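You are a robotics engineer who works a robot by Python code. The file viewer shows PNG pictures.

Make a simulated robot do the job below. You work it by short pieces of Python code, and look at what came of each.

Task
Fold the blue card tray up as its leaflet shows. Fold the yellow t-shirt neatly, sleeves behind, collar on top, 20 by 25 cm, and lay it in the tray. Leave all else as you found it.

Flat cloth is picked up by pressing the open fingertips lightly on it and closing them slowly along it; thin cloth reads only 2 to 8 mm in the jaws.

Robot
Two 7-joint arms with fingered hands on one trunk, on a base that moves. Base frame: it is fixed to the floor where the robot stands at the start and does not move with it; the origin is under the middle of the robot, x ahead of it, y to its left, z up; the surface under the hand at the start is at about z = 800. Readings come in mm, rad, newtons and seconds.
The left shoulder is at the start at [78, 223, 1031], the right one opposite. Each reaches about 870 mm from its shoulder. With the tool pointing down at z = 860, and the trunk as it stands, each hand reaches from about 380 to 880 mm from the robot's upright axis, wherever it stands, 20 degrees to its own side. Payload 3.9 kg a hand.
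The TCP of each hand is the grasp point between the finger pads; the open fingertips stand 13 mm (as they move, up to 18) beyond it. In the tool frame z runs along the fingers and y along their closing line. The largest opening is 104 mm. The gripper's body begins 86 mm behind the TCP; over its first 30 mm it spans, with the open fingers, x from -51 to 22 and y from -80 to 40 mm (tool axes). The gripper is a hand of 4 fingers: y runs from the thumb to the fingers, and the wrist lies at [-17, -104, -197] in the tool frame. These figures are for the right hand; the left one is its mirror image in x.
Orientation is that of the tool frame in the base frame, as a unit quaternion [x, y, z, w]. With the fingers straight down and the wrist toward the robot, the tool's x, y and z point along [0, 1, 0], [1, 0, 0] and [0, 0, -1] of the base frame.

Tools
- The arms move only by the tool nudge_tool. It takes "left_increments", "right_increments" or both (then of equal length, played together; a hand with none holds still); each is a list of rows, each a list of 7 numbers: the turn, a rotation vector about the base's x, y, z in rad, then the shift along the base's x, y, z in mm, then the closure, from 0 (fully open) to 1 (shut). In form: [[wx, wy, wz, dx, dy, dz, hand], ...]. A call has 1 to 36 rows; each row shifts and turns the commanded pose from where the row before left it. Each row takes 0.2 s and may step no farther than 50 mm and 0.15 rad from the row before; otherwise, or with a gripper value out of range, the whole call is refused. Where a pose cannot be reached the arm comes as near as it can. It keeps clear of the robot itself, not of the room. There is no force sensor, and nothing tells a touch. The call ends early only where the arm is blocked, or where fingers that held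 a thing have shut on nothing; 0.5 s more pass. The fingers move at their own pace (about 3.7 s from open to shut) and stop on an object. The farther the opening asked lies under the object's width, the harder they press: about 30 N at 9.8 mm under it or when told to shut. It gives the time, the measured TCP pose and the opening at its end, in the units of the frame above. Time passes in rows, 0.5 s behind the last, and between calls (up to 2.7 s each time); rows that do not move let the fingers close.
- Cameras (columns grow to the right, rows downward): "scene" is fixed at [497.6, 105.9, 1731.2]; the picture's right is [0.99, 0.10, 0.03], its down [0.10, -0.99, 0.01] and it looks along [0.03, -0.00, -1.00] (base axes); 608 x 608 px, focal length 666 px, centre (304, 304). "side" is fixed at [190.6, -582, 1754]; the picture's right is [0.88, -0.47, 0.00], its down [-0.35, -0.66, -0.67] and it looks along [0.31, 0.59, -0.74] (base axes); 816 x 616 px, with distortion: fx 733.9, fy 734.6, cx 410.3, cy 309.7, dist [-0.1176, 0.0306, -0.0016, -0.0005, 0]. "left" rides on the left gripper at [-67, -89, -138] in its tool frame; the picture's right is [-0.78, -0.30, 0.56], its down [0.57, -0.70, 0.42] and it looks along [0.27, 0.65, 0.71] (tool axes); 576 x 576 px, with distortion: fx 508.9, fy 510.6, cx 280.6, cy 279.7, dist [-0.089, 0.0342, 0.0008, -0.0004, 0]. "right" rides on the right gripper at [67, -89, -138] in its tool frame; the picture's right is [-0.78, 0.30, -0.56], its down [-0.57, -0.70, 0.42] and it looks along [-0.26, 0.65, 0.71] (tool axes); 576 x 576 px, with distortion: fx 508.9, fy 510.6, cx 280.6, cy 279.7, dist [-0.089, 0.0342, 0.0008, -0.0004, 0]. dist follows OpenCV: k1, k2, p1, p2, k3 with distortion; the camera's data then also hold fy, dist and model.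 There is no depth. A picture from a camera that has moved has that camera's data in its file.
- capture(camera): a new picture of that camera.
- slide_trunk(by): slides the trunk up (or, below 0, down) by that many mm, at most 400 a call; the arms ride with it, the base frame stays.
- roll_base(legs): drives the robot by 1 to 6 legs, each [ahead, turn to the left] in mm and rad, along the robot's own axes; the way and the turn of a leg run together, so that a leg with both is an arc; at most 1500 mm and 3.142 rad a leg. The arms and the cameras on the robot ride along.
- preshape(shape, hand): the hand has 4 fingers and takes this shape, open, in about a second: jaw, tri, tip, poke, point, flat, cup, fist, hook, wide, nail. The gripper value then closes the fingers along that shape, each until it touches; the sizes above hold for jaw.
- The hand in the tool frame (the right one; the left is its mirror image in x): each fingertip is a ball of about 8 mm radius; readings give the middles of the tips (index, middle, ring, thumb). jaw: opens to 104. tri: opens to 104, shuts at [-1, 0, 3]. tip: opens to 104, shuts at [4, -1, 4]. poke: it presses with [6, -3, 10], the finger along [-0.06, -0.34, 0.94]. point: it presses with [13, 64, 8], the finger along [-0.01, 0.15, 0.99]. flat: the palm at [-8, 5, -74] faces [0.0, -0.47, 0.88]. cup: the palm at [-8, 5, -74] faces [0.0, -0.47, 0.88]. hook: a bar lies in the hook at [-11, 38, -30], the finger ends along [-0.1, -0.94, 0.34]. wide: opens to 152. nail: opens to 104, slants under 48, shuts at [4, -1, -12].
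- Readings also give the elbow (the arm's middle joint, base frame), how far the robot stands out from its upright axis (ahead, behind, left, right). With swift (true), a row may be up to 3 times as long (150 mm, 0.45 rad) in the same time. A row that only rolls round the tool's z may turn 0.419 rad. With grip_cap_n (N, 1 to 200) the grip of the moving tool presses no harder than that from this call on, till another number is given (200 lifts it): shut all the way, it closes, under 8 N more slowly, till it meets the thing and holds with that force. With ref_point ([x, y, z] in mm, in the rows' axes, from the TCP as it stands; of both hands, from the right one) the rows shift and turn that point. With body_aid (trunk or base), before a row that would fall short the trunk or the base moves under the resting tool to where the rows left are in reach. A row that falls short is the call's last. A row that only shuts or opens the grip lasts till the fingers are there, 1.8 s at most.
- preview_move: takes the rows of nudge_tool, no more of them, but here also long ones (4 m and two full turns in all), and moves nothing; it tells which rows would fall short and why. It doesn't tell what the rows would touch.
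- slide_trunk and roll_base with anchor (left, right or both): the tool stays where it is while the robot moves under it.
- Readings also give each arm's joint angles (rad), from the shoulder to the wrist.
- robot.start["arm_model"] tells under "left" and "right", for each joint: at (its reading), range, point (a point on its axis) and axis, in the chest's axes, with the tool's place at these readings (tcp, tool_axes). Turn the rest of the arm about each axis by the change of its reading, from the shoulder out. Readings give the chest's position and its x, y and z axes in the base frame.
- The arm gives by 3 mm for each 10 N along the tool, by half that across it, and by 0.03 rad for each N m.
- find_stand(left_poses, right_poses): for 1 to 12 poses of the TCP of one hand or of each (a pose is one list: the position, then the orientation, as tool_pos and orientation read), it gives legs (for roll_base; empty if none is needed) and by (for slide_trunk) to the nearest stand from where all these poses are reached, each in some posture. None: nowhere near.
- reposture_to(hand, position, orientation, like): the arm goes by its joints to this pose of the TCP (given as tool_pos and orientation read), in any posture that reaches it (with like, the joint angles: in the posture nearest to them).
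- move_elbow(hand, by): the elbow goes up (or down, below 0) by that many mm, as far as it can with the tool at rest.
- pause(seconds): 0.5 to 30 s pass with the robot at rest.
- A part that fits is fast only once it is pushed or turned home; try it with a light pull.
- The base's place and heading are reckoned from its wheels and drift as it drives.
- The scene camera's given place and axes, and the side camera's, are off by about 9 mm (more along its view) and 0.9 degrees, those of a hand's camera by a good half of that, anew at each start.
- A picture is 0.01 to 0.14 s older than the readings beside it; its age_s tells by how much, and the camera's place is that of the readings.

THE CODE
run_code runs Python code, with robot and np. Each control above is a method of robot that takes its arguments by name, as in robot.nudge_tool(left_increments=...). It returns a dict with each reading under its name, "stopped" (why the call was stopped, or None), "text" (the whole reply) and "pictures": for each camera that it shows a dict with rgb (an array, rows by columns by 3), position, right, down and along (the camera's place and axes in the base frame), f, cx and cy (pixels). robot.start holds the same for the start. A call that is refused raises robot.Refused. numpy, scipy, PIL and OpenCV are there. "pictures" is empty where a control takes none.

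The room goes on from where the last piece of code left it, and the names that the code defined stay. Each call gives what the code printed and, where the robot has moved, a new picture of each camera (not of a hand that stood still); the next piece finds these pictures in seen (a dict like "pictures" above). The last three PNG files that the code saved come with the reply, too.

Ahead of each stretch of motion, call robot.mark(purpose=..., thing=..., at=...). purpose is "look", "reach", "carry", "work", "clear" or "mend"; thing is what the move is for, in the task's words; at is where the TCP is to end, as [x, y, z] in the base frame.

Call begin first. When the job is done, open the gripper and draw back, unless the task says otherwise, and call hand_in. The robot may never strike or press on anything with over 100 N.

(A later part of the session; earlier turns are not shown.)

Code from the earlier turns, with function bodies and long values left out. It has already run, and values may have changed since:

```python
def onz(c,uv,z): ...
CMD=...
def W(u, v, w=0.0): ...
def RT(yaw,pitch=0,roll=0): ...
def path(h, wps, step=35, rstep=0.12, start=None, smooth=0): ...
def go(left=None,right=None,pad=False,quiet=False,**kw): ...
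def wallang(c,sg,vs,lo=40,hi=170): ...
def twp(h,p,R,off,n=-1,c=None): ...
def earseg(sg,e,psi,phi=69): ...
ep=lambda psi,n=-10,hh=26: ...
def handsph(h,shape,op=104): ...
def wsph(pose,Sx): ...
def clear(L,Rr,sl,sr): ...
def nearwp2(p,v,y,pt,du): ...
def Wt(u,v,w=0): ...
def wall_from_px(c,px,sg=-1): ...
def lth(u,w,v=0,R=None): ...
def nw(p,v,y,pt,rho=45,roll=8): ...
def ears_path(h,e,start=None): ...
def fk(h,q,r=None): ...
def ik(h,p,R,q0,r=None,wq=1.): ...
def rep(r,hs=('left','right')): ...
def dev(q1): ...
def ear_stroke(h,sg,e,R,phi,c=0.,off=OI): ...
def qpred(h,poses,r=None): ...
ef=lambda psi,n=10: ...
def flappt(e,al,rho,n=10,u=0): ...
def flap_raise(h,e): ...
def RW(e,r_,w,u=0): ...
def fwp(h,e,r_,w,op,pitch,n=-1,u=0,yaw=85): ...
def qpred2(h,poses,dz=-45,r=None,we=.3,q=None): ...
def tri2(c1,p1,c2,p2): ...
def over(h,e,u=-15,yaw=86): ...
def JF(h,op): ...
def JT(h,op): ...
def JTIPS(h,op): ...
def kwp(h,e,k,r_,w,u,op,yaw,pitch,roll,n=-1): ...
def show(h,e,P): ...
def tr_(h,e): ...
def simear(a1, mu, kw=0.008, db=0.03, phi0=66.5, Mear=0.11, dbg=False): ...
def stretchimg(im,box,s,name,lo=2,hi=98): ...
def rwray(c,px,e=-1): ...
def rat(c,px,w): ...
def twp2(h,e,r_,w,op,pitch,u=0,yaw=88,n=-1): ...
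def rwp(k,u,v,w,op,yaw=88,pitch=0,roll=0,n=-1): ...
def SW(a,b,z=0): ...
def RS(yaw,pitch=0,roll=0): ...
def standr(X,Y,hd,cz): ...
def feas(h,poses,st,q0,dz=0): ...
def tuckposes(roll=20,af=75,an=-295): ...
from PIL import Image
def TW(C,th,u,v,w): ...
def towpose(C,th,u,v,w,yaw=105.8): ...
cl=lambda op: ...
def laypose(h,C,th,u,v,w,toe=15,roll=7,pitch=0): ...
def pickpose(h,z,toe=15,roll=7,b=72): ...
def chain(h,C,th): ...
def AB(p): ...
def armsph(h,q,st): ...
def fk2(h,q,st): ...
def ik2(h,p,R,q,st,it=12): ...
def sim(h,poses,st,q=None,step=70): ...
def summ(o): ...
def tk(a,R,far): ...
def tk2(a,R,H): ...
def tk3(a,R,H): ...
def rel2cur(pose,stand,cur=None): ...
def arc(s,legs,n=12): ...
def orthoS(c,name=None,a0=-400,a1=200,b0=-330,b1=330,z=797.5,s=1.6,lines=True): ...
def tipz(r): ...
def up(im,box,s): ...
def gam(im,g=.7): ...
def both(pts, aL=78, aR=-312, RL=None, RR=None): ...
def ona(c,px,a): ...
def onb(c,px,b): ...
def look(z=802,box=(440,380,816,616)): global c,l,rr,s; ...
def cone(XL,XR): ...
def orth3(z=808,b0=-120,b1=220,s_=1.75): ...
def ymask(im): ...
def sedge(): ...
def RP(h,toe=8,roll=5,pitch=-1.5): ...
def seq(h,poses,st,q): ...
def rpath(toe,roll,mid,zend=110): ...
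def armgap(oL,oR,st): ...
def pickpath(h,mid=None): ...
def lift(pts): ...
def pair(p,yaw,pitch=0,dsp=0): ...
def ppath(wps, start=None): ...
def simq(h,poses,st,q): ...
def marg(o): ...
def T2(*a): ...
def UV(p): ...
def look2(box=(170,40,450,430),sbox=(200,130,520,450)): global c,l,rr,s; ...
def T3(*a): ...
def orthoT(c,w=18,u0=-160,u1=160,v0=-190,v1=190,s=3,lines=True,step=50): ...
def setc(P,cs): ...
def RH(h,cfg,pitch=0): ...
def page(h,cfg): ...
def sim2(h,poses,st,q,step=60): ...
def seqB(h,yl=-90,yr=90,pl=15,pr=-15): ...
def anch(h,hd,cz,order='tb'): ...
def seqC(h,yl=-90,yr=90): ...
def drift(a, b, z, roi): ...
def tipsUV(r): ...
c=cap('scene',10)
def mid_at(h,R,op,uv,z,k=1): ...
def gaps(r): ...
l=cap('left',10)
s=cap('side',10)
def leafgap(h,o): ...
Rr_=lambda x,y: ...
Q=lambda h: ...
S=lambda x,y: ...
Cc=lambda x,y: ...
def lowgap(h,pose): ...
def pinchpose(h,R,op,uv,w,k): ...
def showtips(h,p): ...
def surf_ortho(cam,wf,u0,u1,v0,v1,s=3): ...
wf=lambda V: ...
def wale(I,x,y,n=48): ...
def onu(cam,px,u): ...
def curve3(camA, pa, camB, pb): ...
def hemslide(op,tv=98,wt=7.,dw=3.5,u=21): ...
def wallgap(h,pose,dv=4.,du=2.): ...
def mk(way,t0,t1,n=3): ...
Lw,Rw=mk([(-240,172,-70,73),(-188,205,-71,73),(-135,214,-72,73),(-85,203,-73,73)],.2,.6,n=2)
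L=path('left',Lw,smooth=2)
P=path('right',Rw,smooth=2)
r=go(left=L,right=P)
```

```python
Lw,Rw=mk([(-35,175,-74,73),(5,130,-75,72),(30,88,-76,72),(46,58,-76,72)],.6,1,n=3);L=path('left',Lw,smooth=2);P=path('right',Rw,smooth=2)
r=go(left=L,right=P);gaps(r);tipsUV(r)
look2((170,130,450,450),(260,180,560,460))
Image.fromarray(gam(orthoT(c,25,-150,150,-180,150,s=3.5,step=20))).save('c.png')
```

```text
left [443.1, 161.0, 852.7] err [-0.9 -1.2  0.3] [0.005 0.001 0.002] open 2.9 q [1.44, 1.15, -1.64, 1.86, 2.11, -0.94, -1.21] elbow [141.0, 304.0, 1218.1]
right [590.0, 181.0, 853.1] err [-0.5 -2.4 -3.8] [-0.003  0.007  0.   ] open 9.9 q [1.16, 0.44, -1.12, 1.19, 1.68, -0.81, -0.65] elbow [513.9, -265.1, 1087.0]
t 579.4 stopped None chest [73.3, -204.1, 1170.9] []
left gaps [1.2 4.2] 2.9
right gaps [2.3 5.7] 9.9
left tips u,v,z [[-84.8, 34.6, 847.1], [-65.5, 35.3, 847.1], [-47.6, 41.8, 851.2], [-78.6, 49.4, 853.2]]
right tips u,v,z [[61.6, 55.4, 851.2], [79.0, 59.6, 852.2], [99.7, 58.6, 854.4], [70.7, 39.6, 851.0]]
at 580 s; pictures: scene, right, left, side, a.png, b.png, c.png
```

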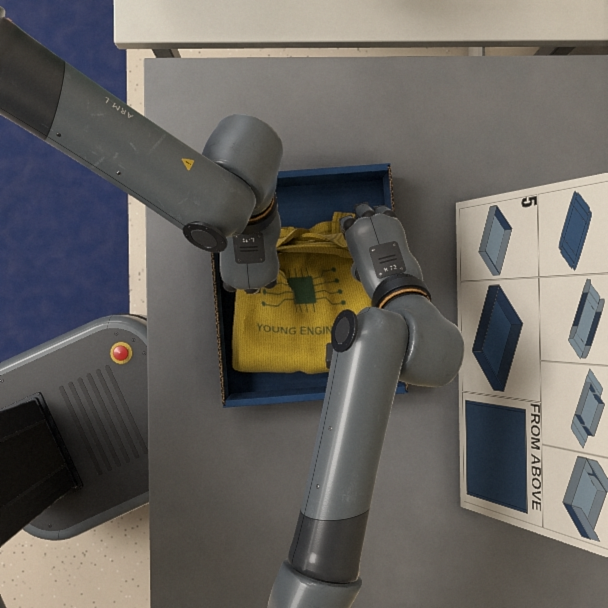

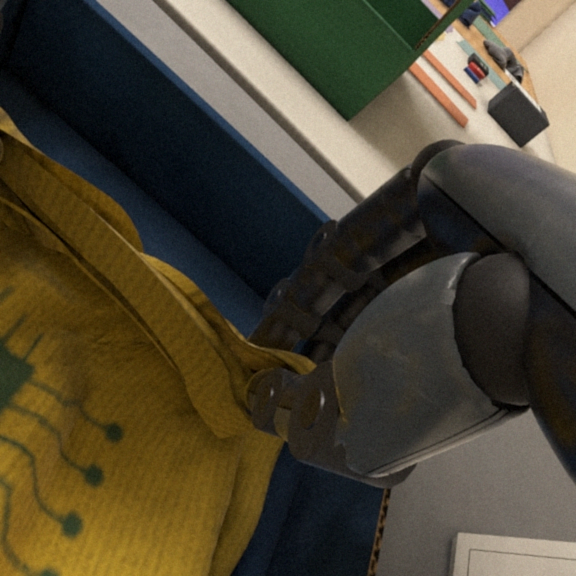

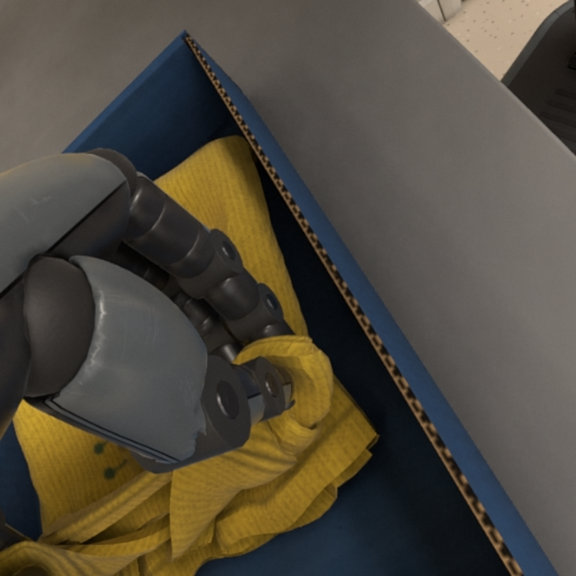

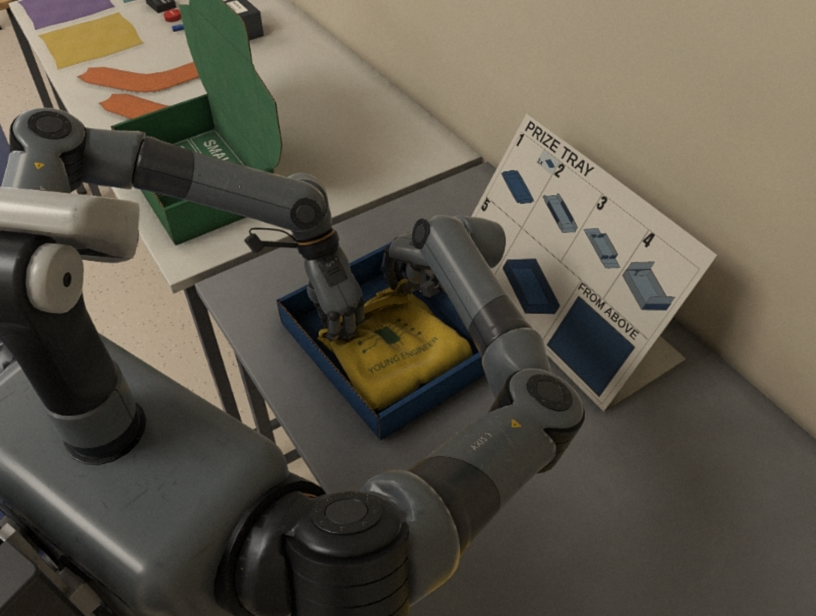

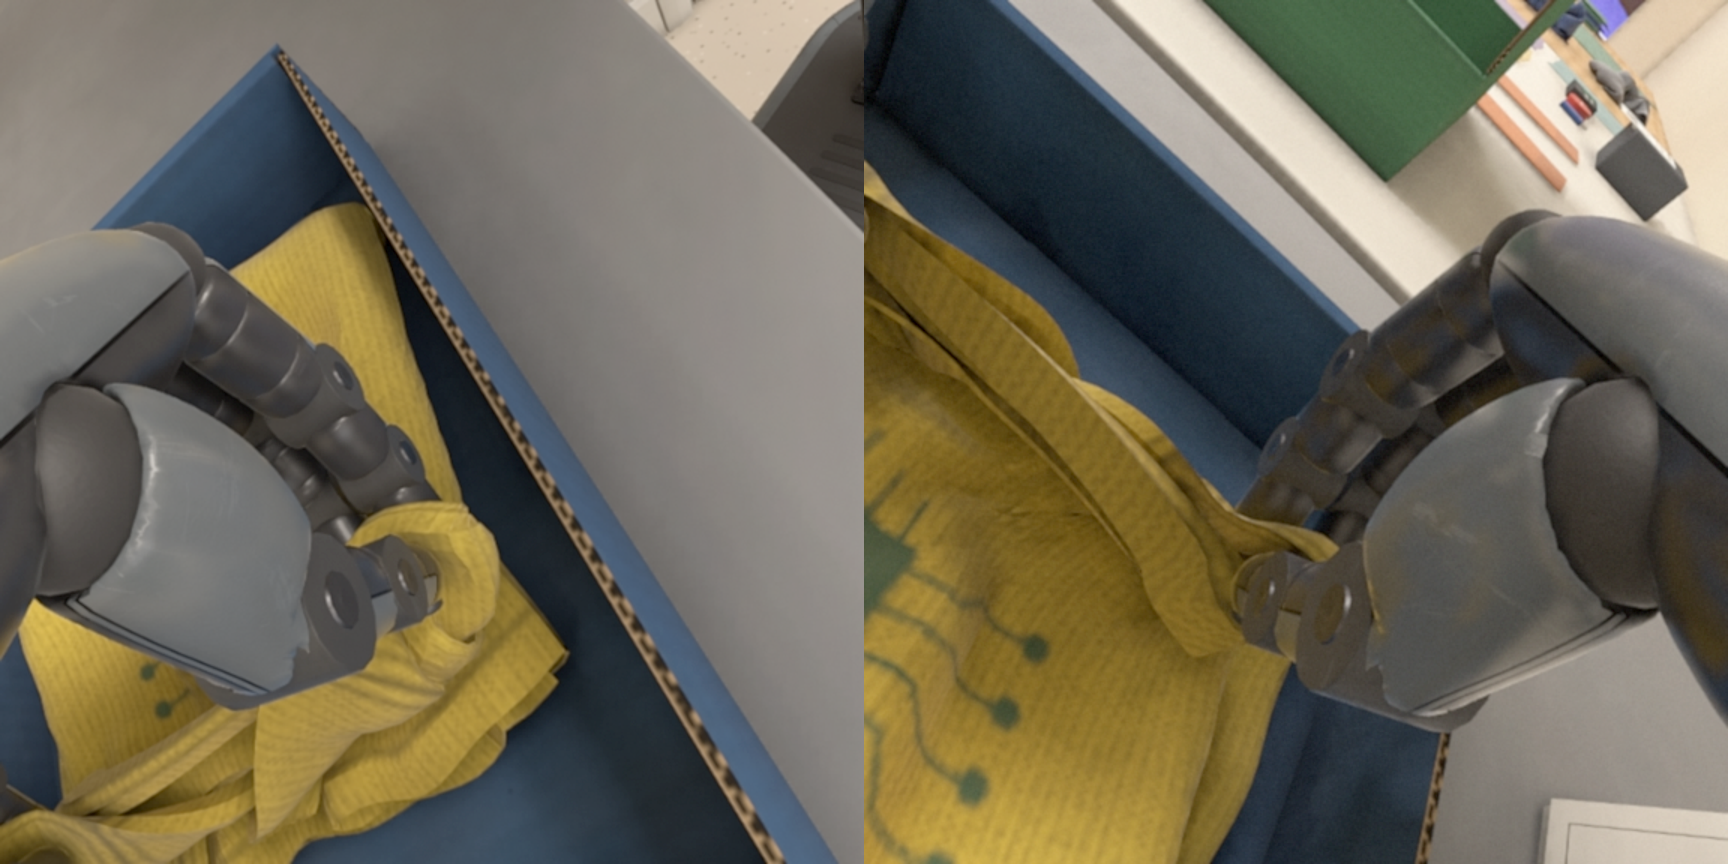

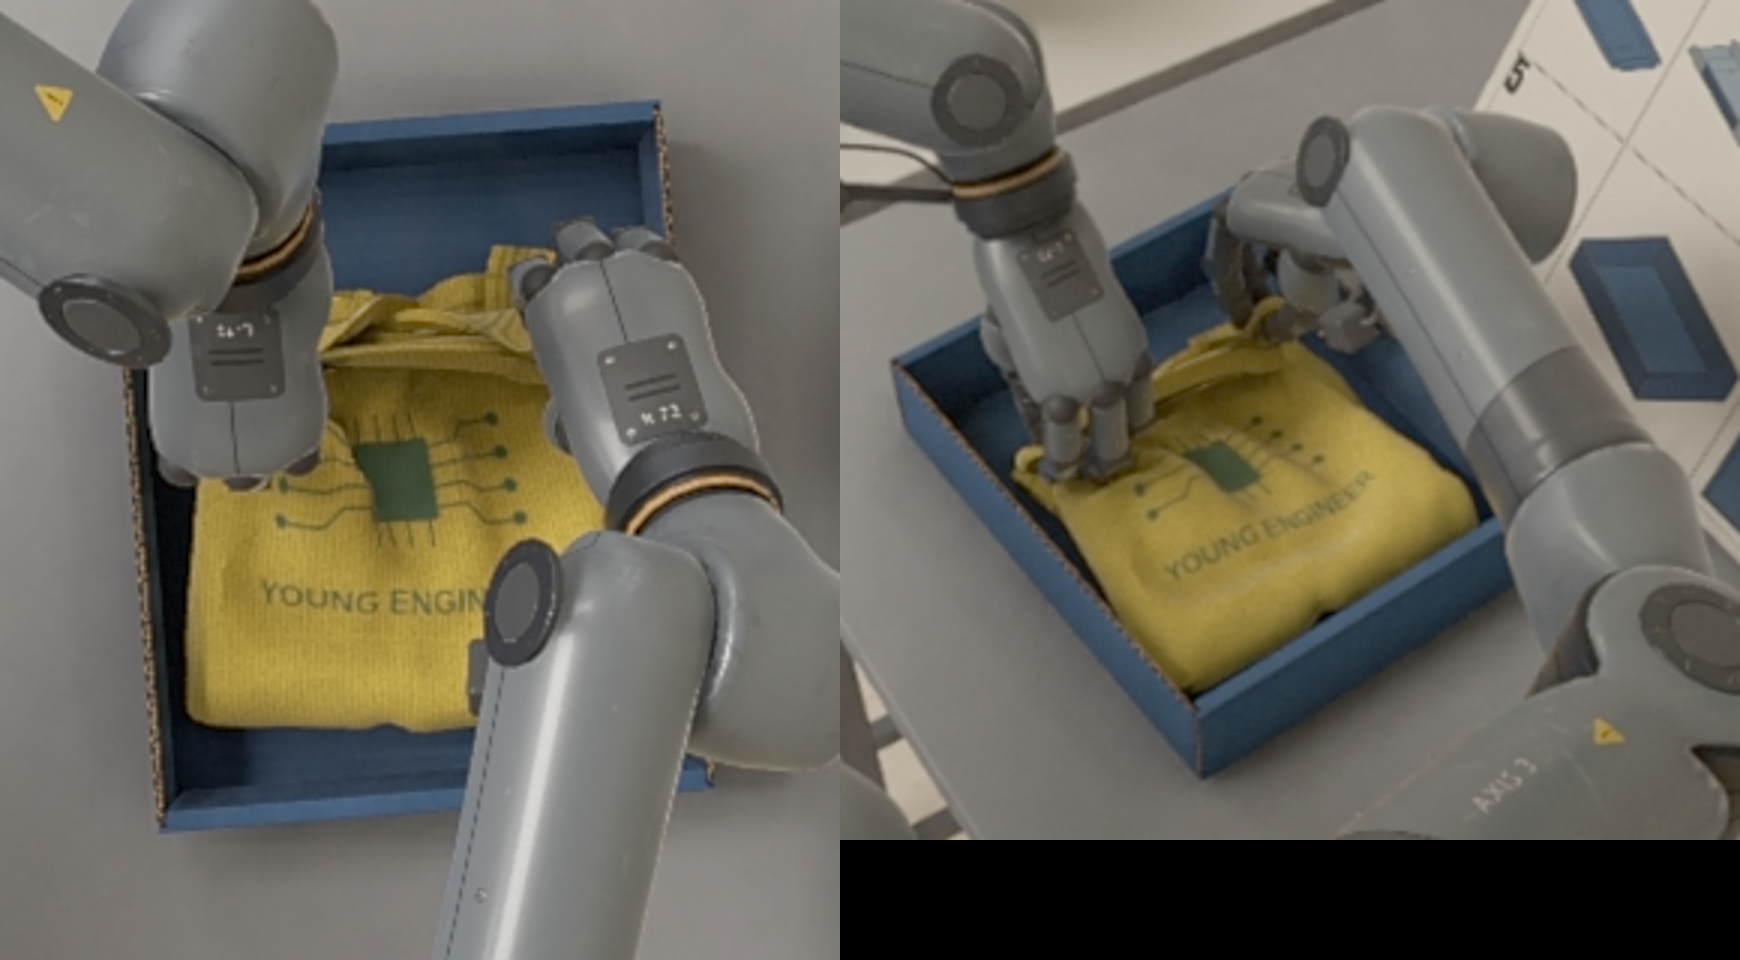

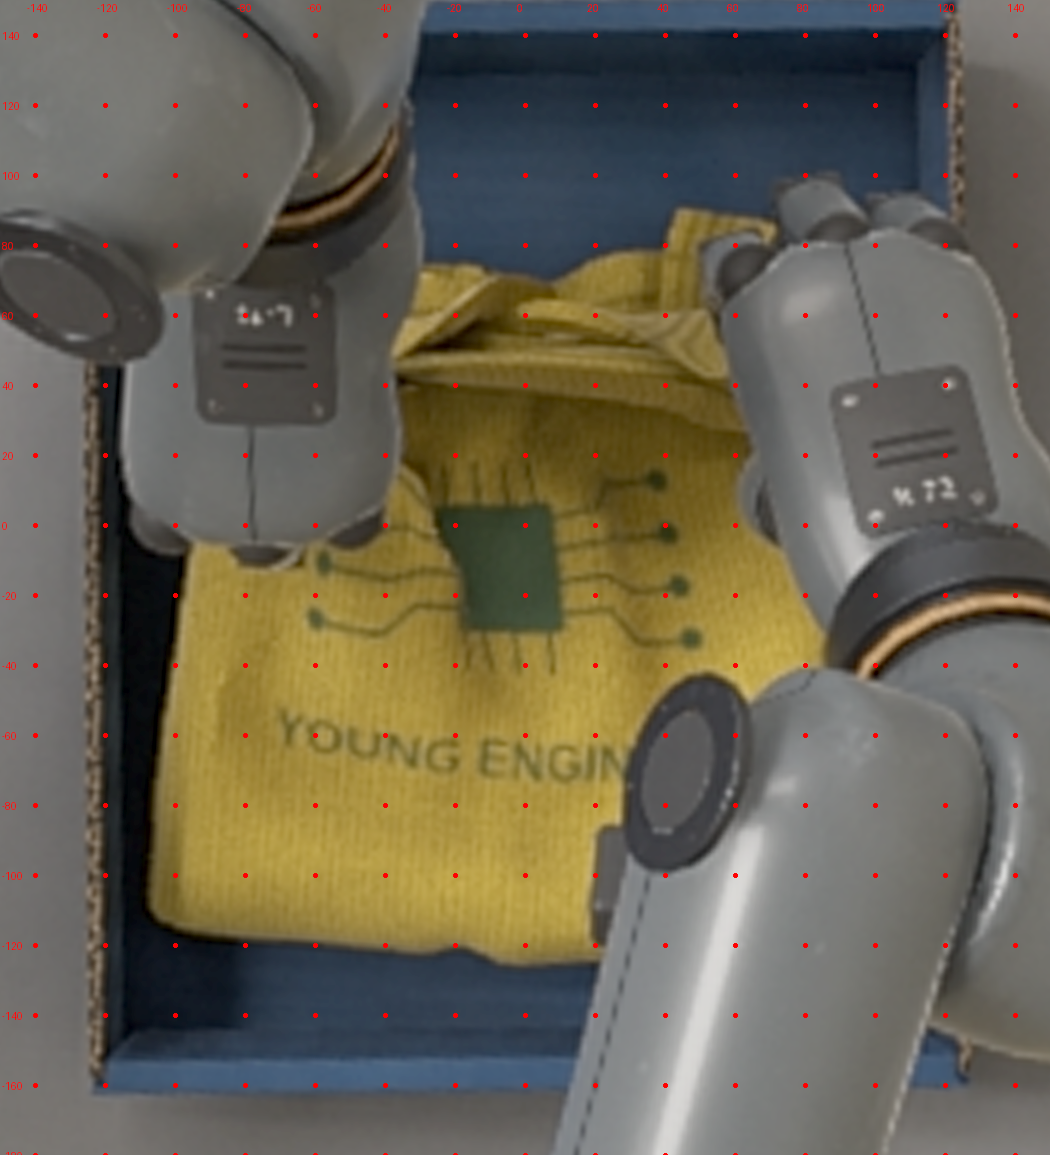

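```python
RLe=RT(-90,8);RRe=RT(100,-9.5)
def mk2(way,n=3,dl=-12):
    return [(W(-76,v+dl,w-3),RLe,1,-n) for v,w in way],[(W(72,v+4,w+1.5),RRe,1,-n) for v,w in way]
Lw,Rw=mk2([(5,108),(-40,155),(-76,190)],n=2);L=path('left',Lw,smooth=1);P=path('right',Rw,smooth=1)
robot.mark(purpose='mend',thing='yellow t-shirt: lay the top half square, 25 cm long',at=W(-76,30,40).round().tolist())
r=go(left=L,right=P);gaps(r)
look2((170,130,450,450),(260,180,560,460))
Image.fromarray(gam(orthoT(c,25,-150,150,-180,150,s=3.5,step=20))).save('c.png')
```

```text
left [460.1, 26.2, 986.5] err [-1.3 -3.1  2.1] [ 0.005 -0.003  0.002] open 2.9 q [1.71, 1.07, -1.52, 2.05, 2.17, -0.98, -0.79] elbow [172.0, 278.0, 1279.0]
right [605.0, 61.3, 986.3] err [-1.1 -3.1 -2.6] [ 0.002  0.003 -0.   ] open 10.1 q [1.15, 0.93, -0.97, 1.72, 1.8, -0.96, -0.5] elbow [540.9, -392.9, 1145.1]
t 581.4 stopped None chest [72.9, -205.9, 1171.2] []
left gaps [0.6 3.6] 2.9
right gaps [2.3 5.7] 10.1
at 582 s; pictures: scene, right, left, side, a.png, b.png, c.png
```

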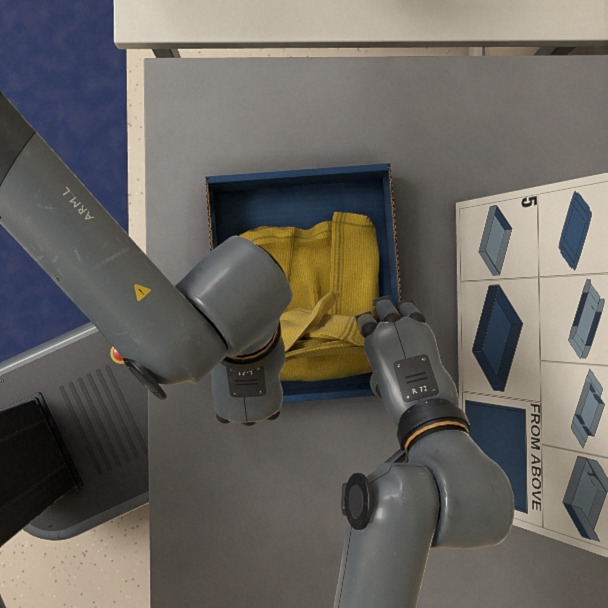

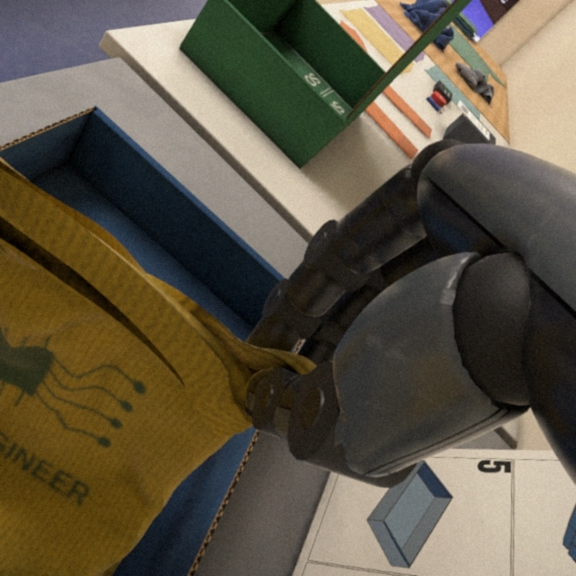

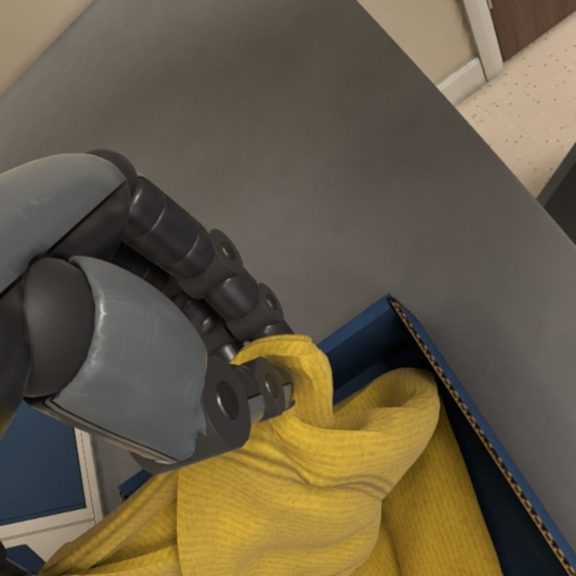

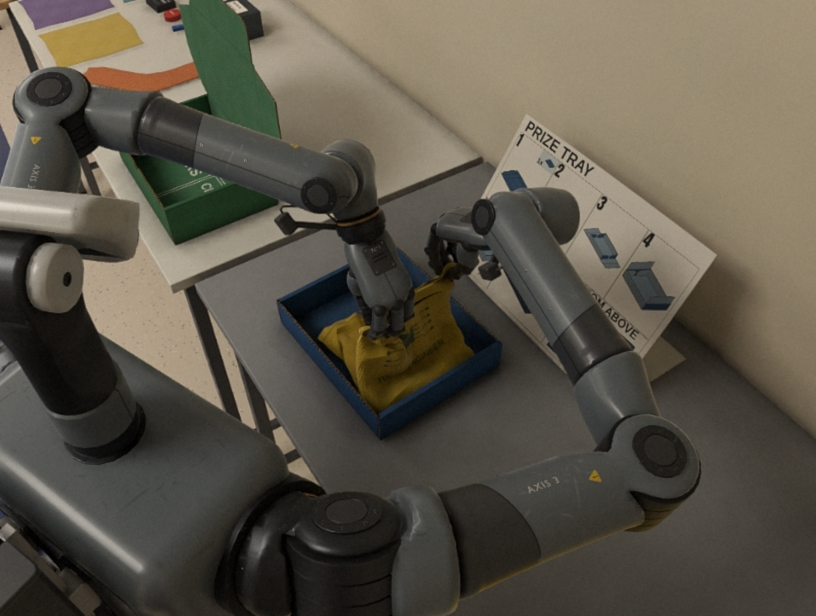

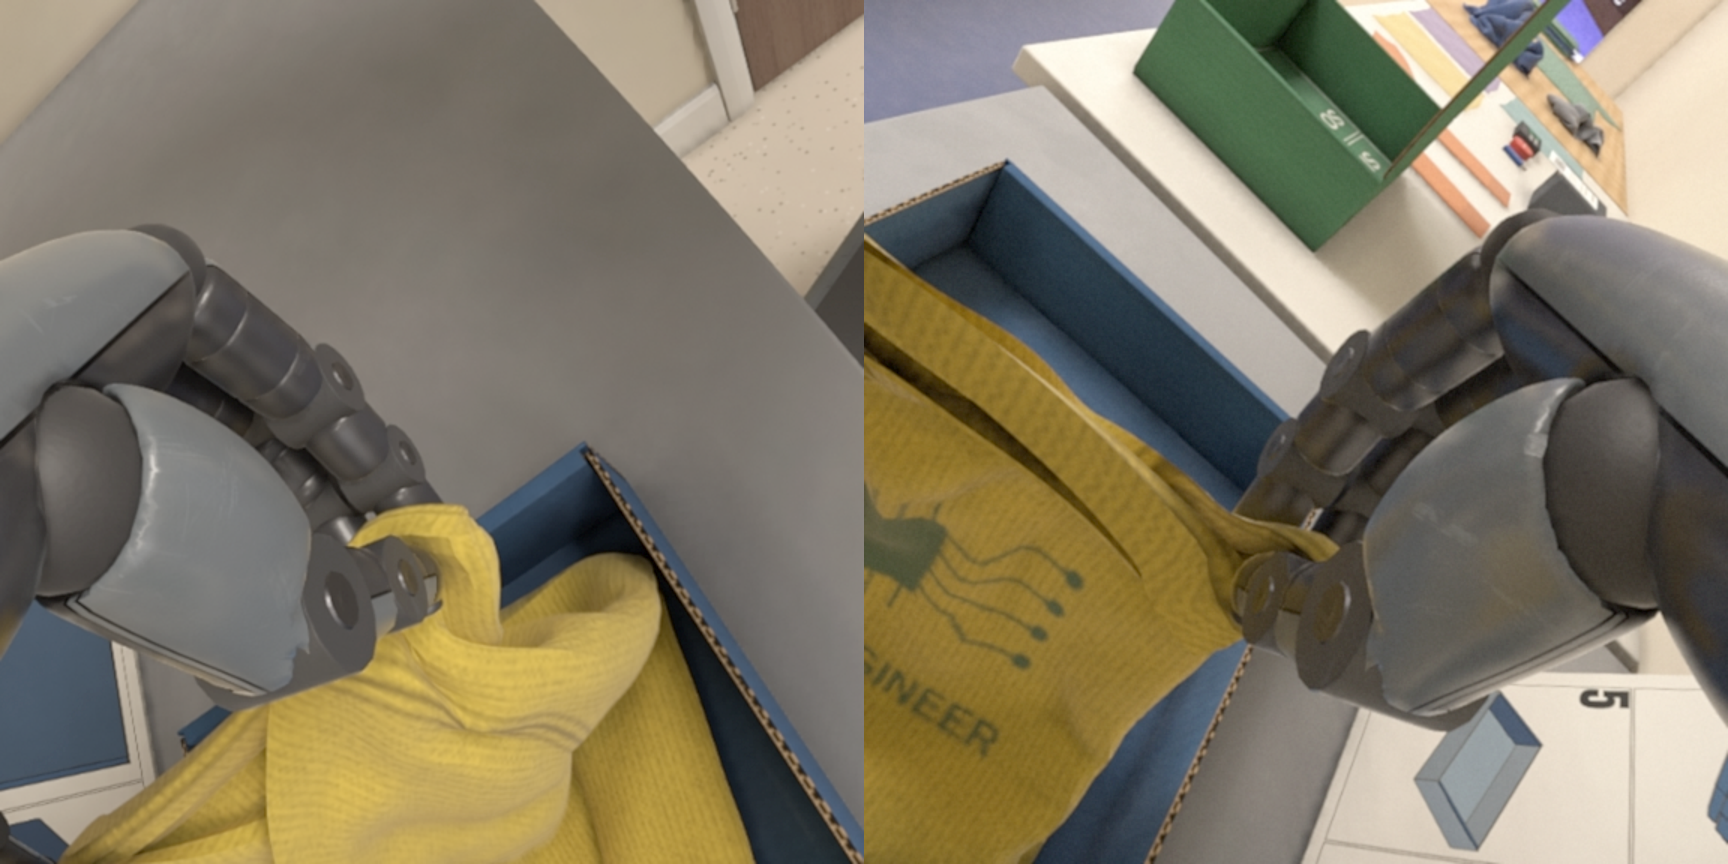

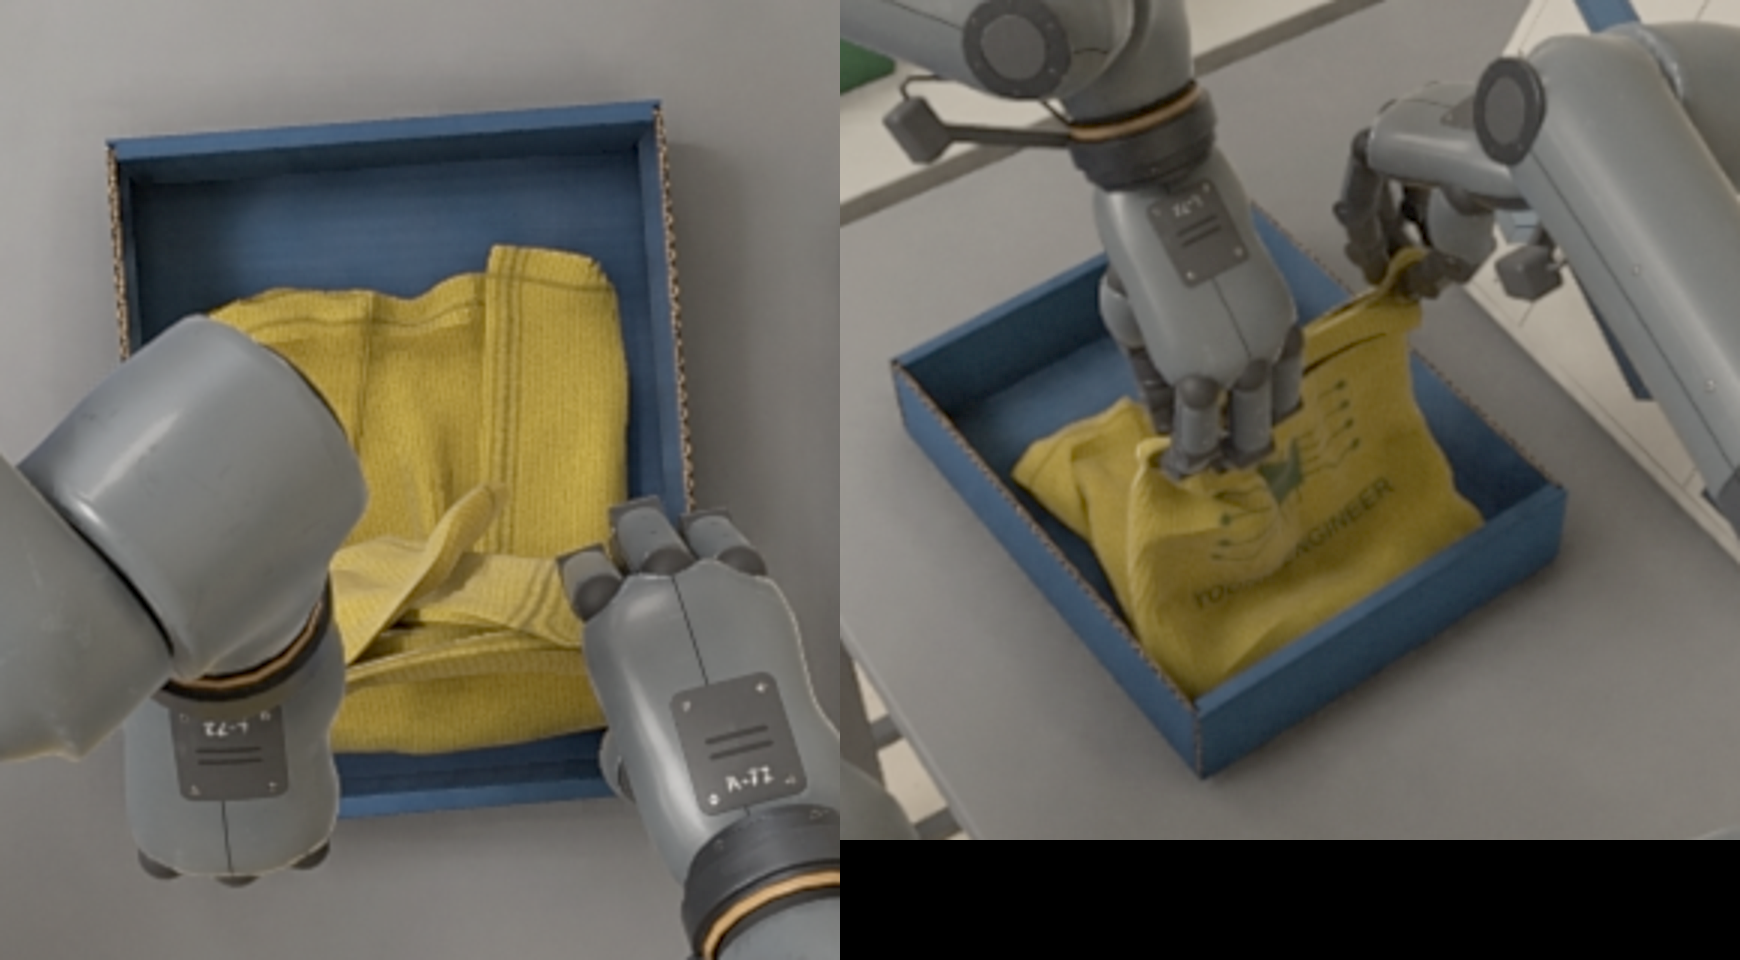

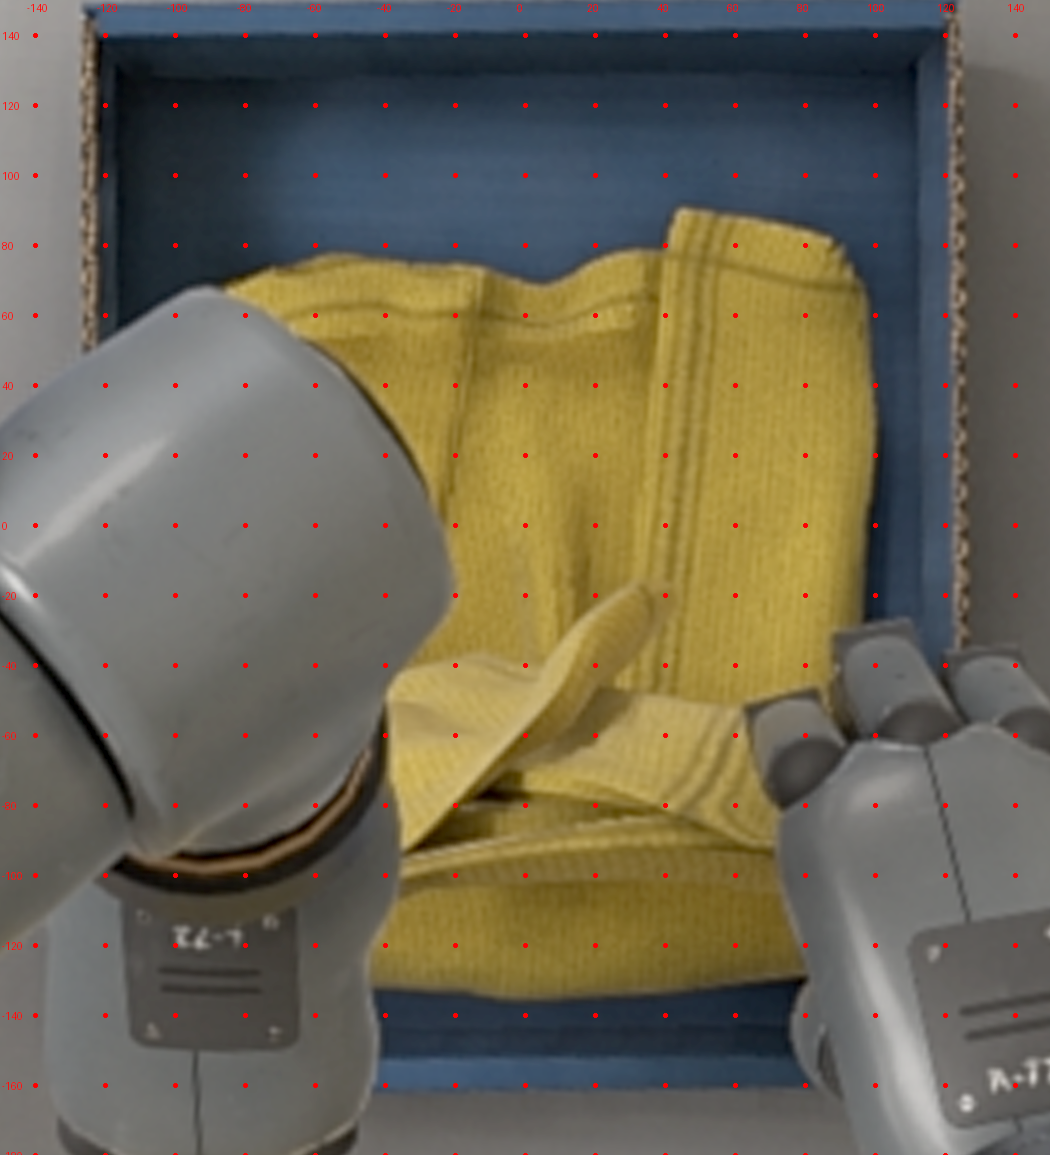

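```python
import inspect
print(CMD)
look2((170,130,450,450),(260,180,560,460))
```

```text
{'left': [array([461.40127623,  29.31229681, 984.4       ]), array([[ 0.99152845,  0.12862561, -0.01807715],
       [ 0.12988969, -0.98187896,  0.13799409],
       [ 0.        , -0.1391731 , -0.99026807]]), 1.0], 'right': [array([606.06925192,  64.400426  , 988.9       ]), array([[-0.9539098 , -0.29597788, -0.04952971],
       [-0.30009348,  0.9408275 ,  0.15744053],
       [ 0.        ,  0.16504761, -0.9862856 ]]), 1.0]}
at 582 s; pictures: a.png, b.png
```

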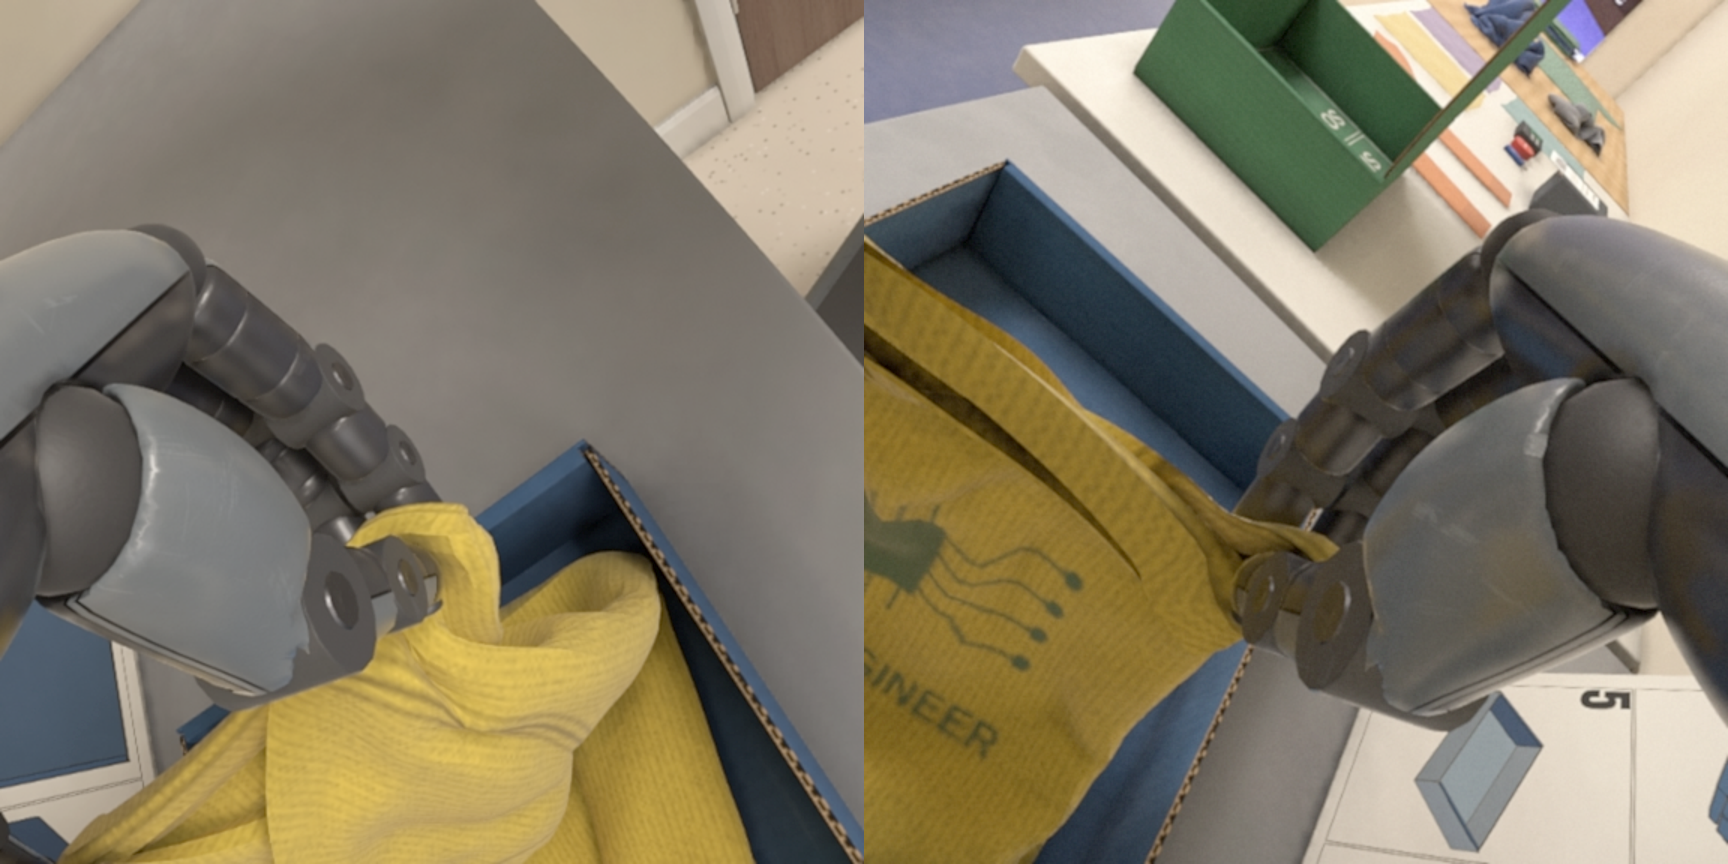

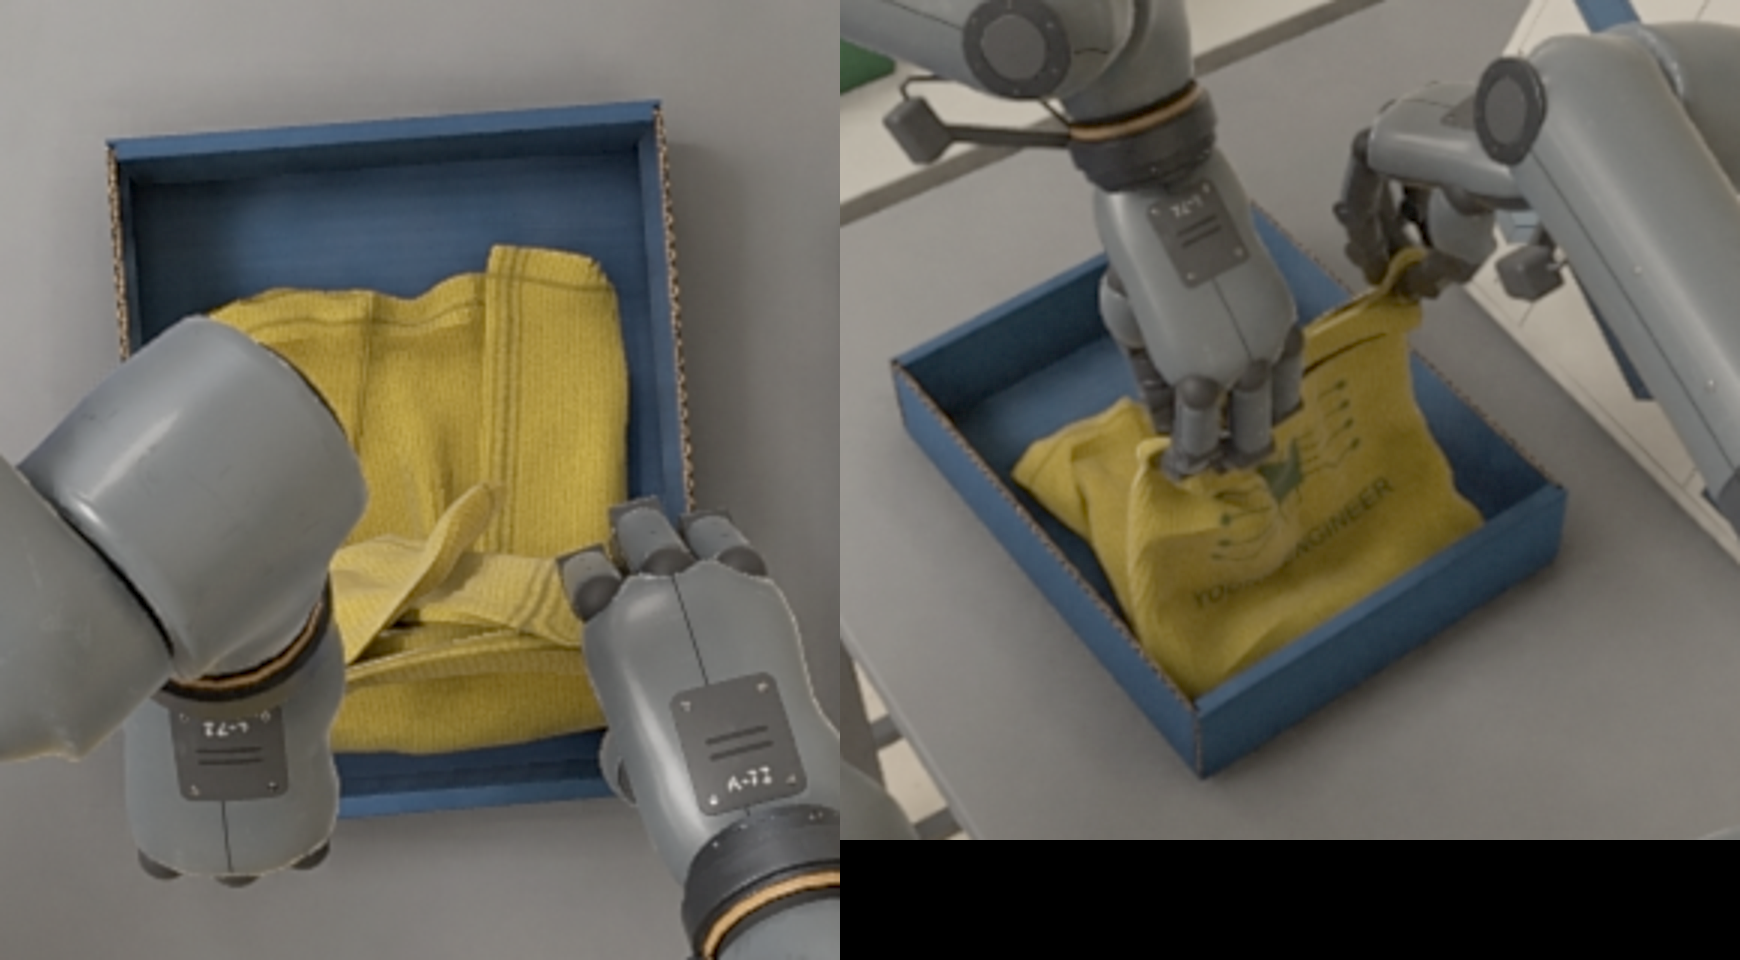

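```python
robot.mark(purpose='work',thing='yellow t-shirt',at=W(72,39,66).round(0).tolist())
Lw,Rw=mk2([(-50,163),(-15,128),(15,96),(35,65)])
r=go(left=path('left',Lw,smooth=1),right=path('right',Rw,smooth=1))
look2((170,130,450,450),(260,180,560,460))
Image.fromarray(gam(orthoT(c,25,-150,150,-180,150,s=3.2,step=20))).save('c.png')
```

```text
left [445.3, 137.9, 860.3] err [-1.7 -1.5  0.9] [0.005 0.001 0.002] open 2.9 q [1.47, 1.13, -1.65, 1.9, 2.1, -0.92, -1.14] elbow [147.1, 301.0, 1223.2]
right [590.9, 172.5, 860.8] err [-0.8 -2.  -3.1] [ 0.     0.001 -0.   ] open 10.1 q [1.15, 0.48, -1.12, 1.25, 1.68, -0.81, -0.62] elbow [519.0, -275.8, 1090.0]
t 585.1 stopped None chest [73.0, -204.4, 1170.9] []
at 585 s; pictures: scene, right, left, side, a.png, b.png, c.png
```

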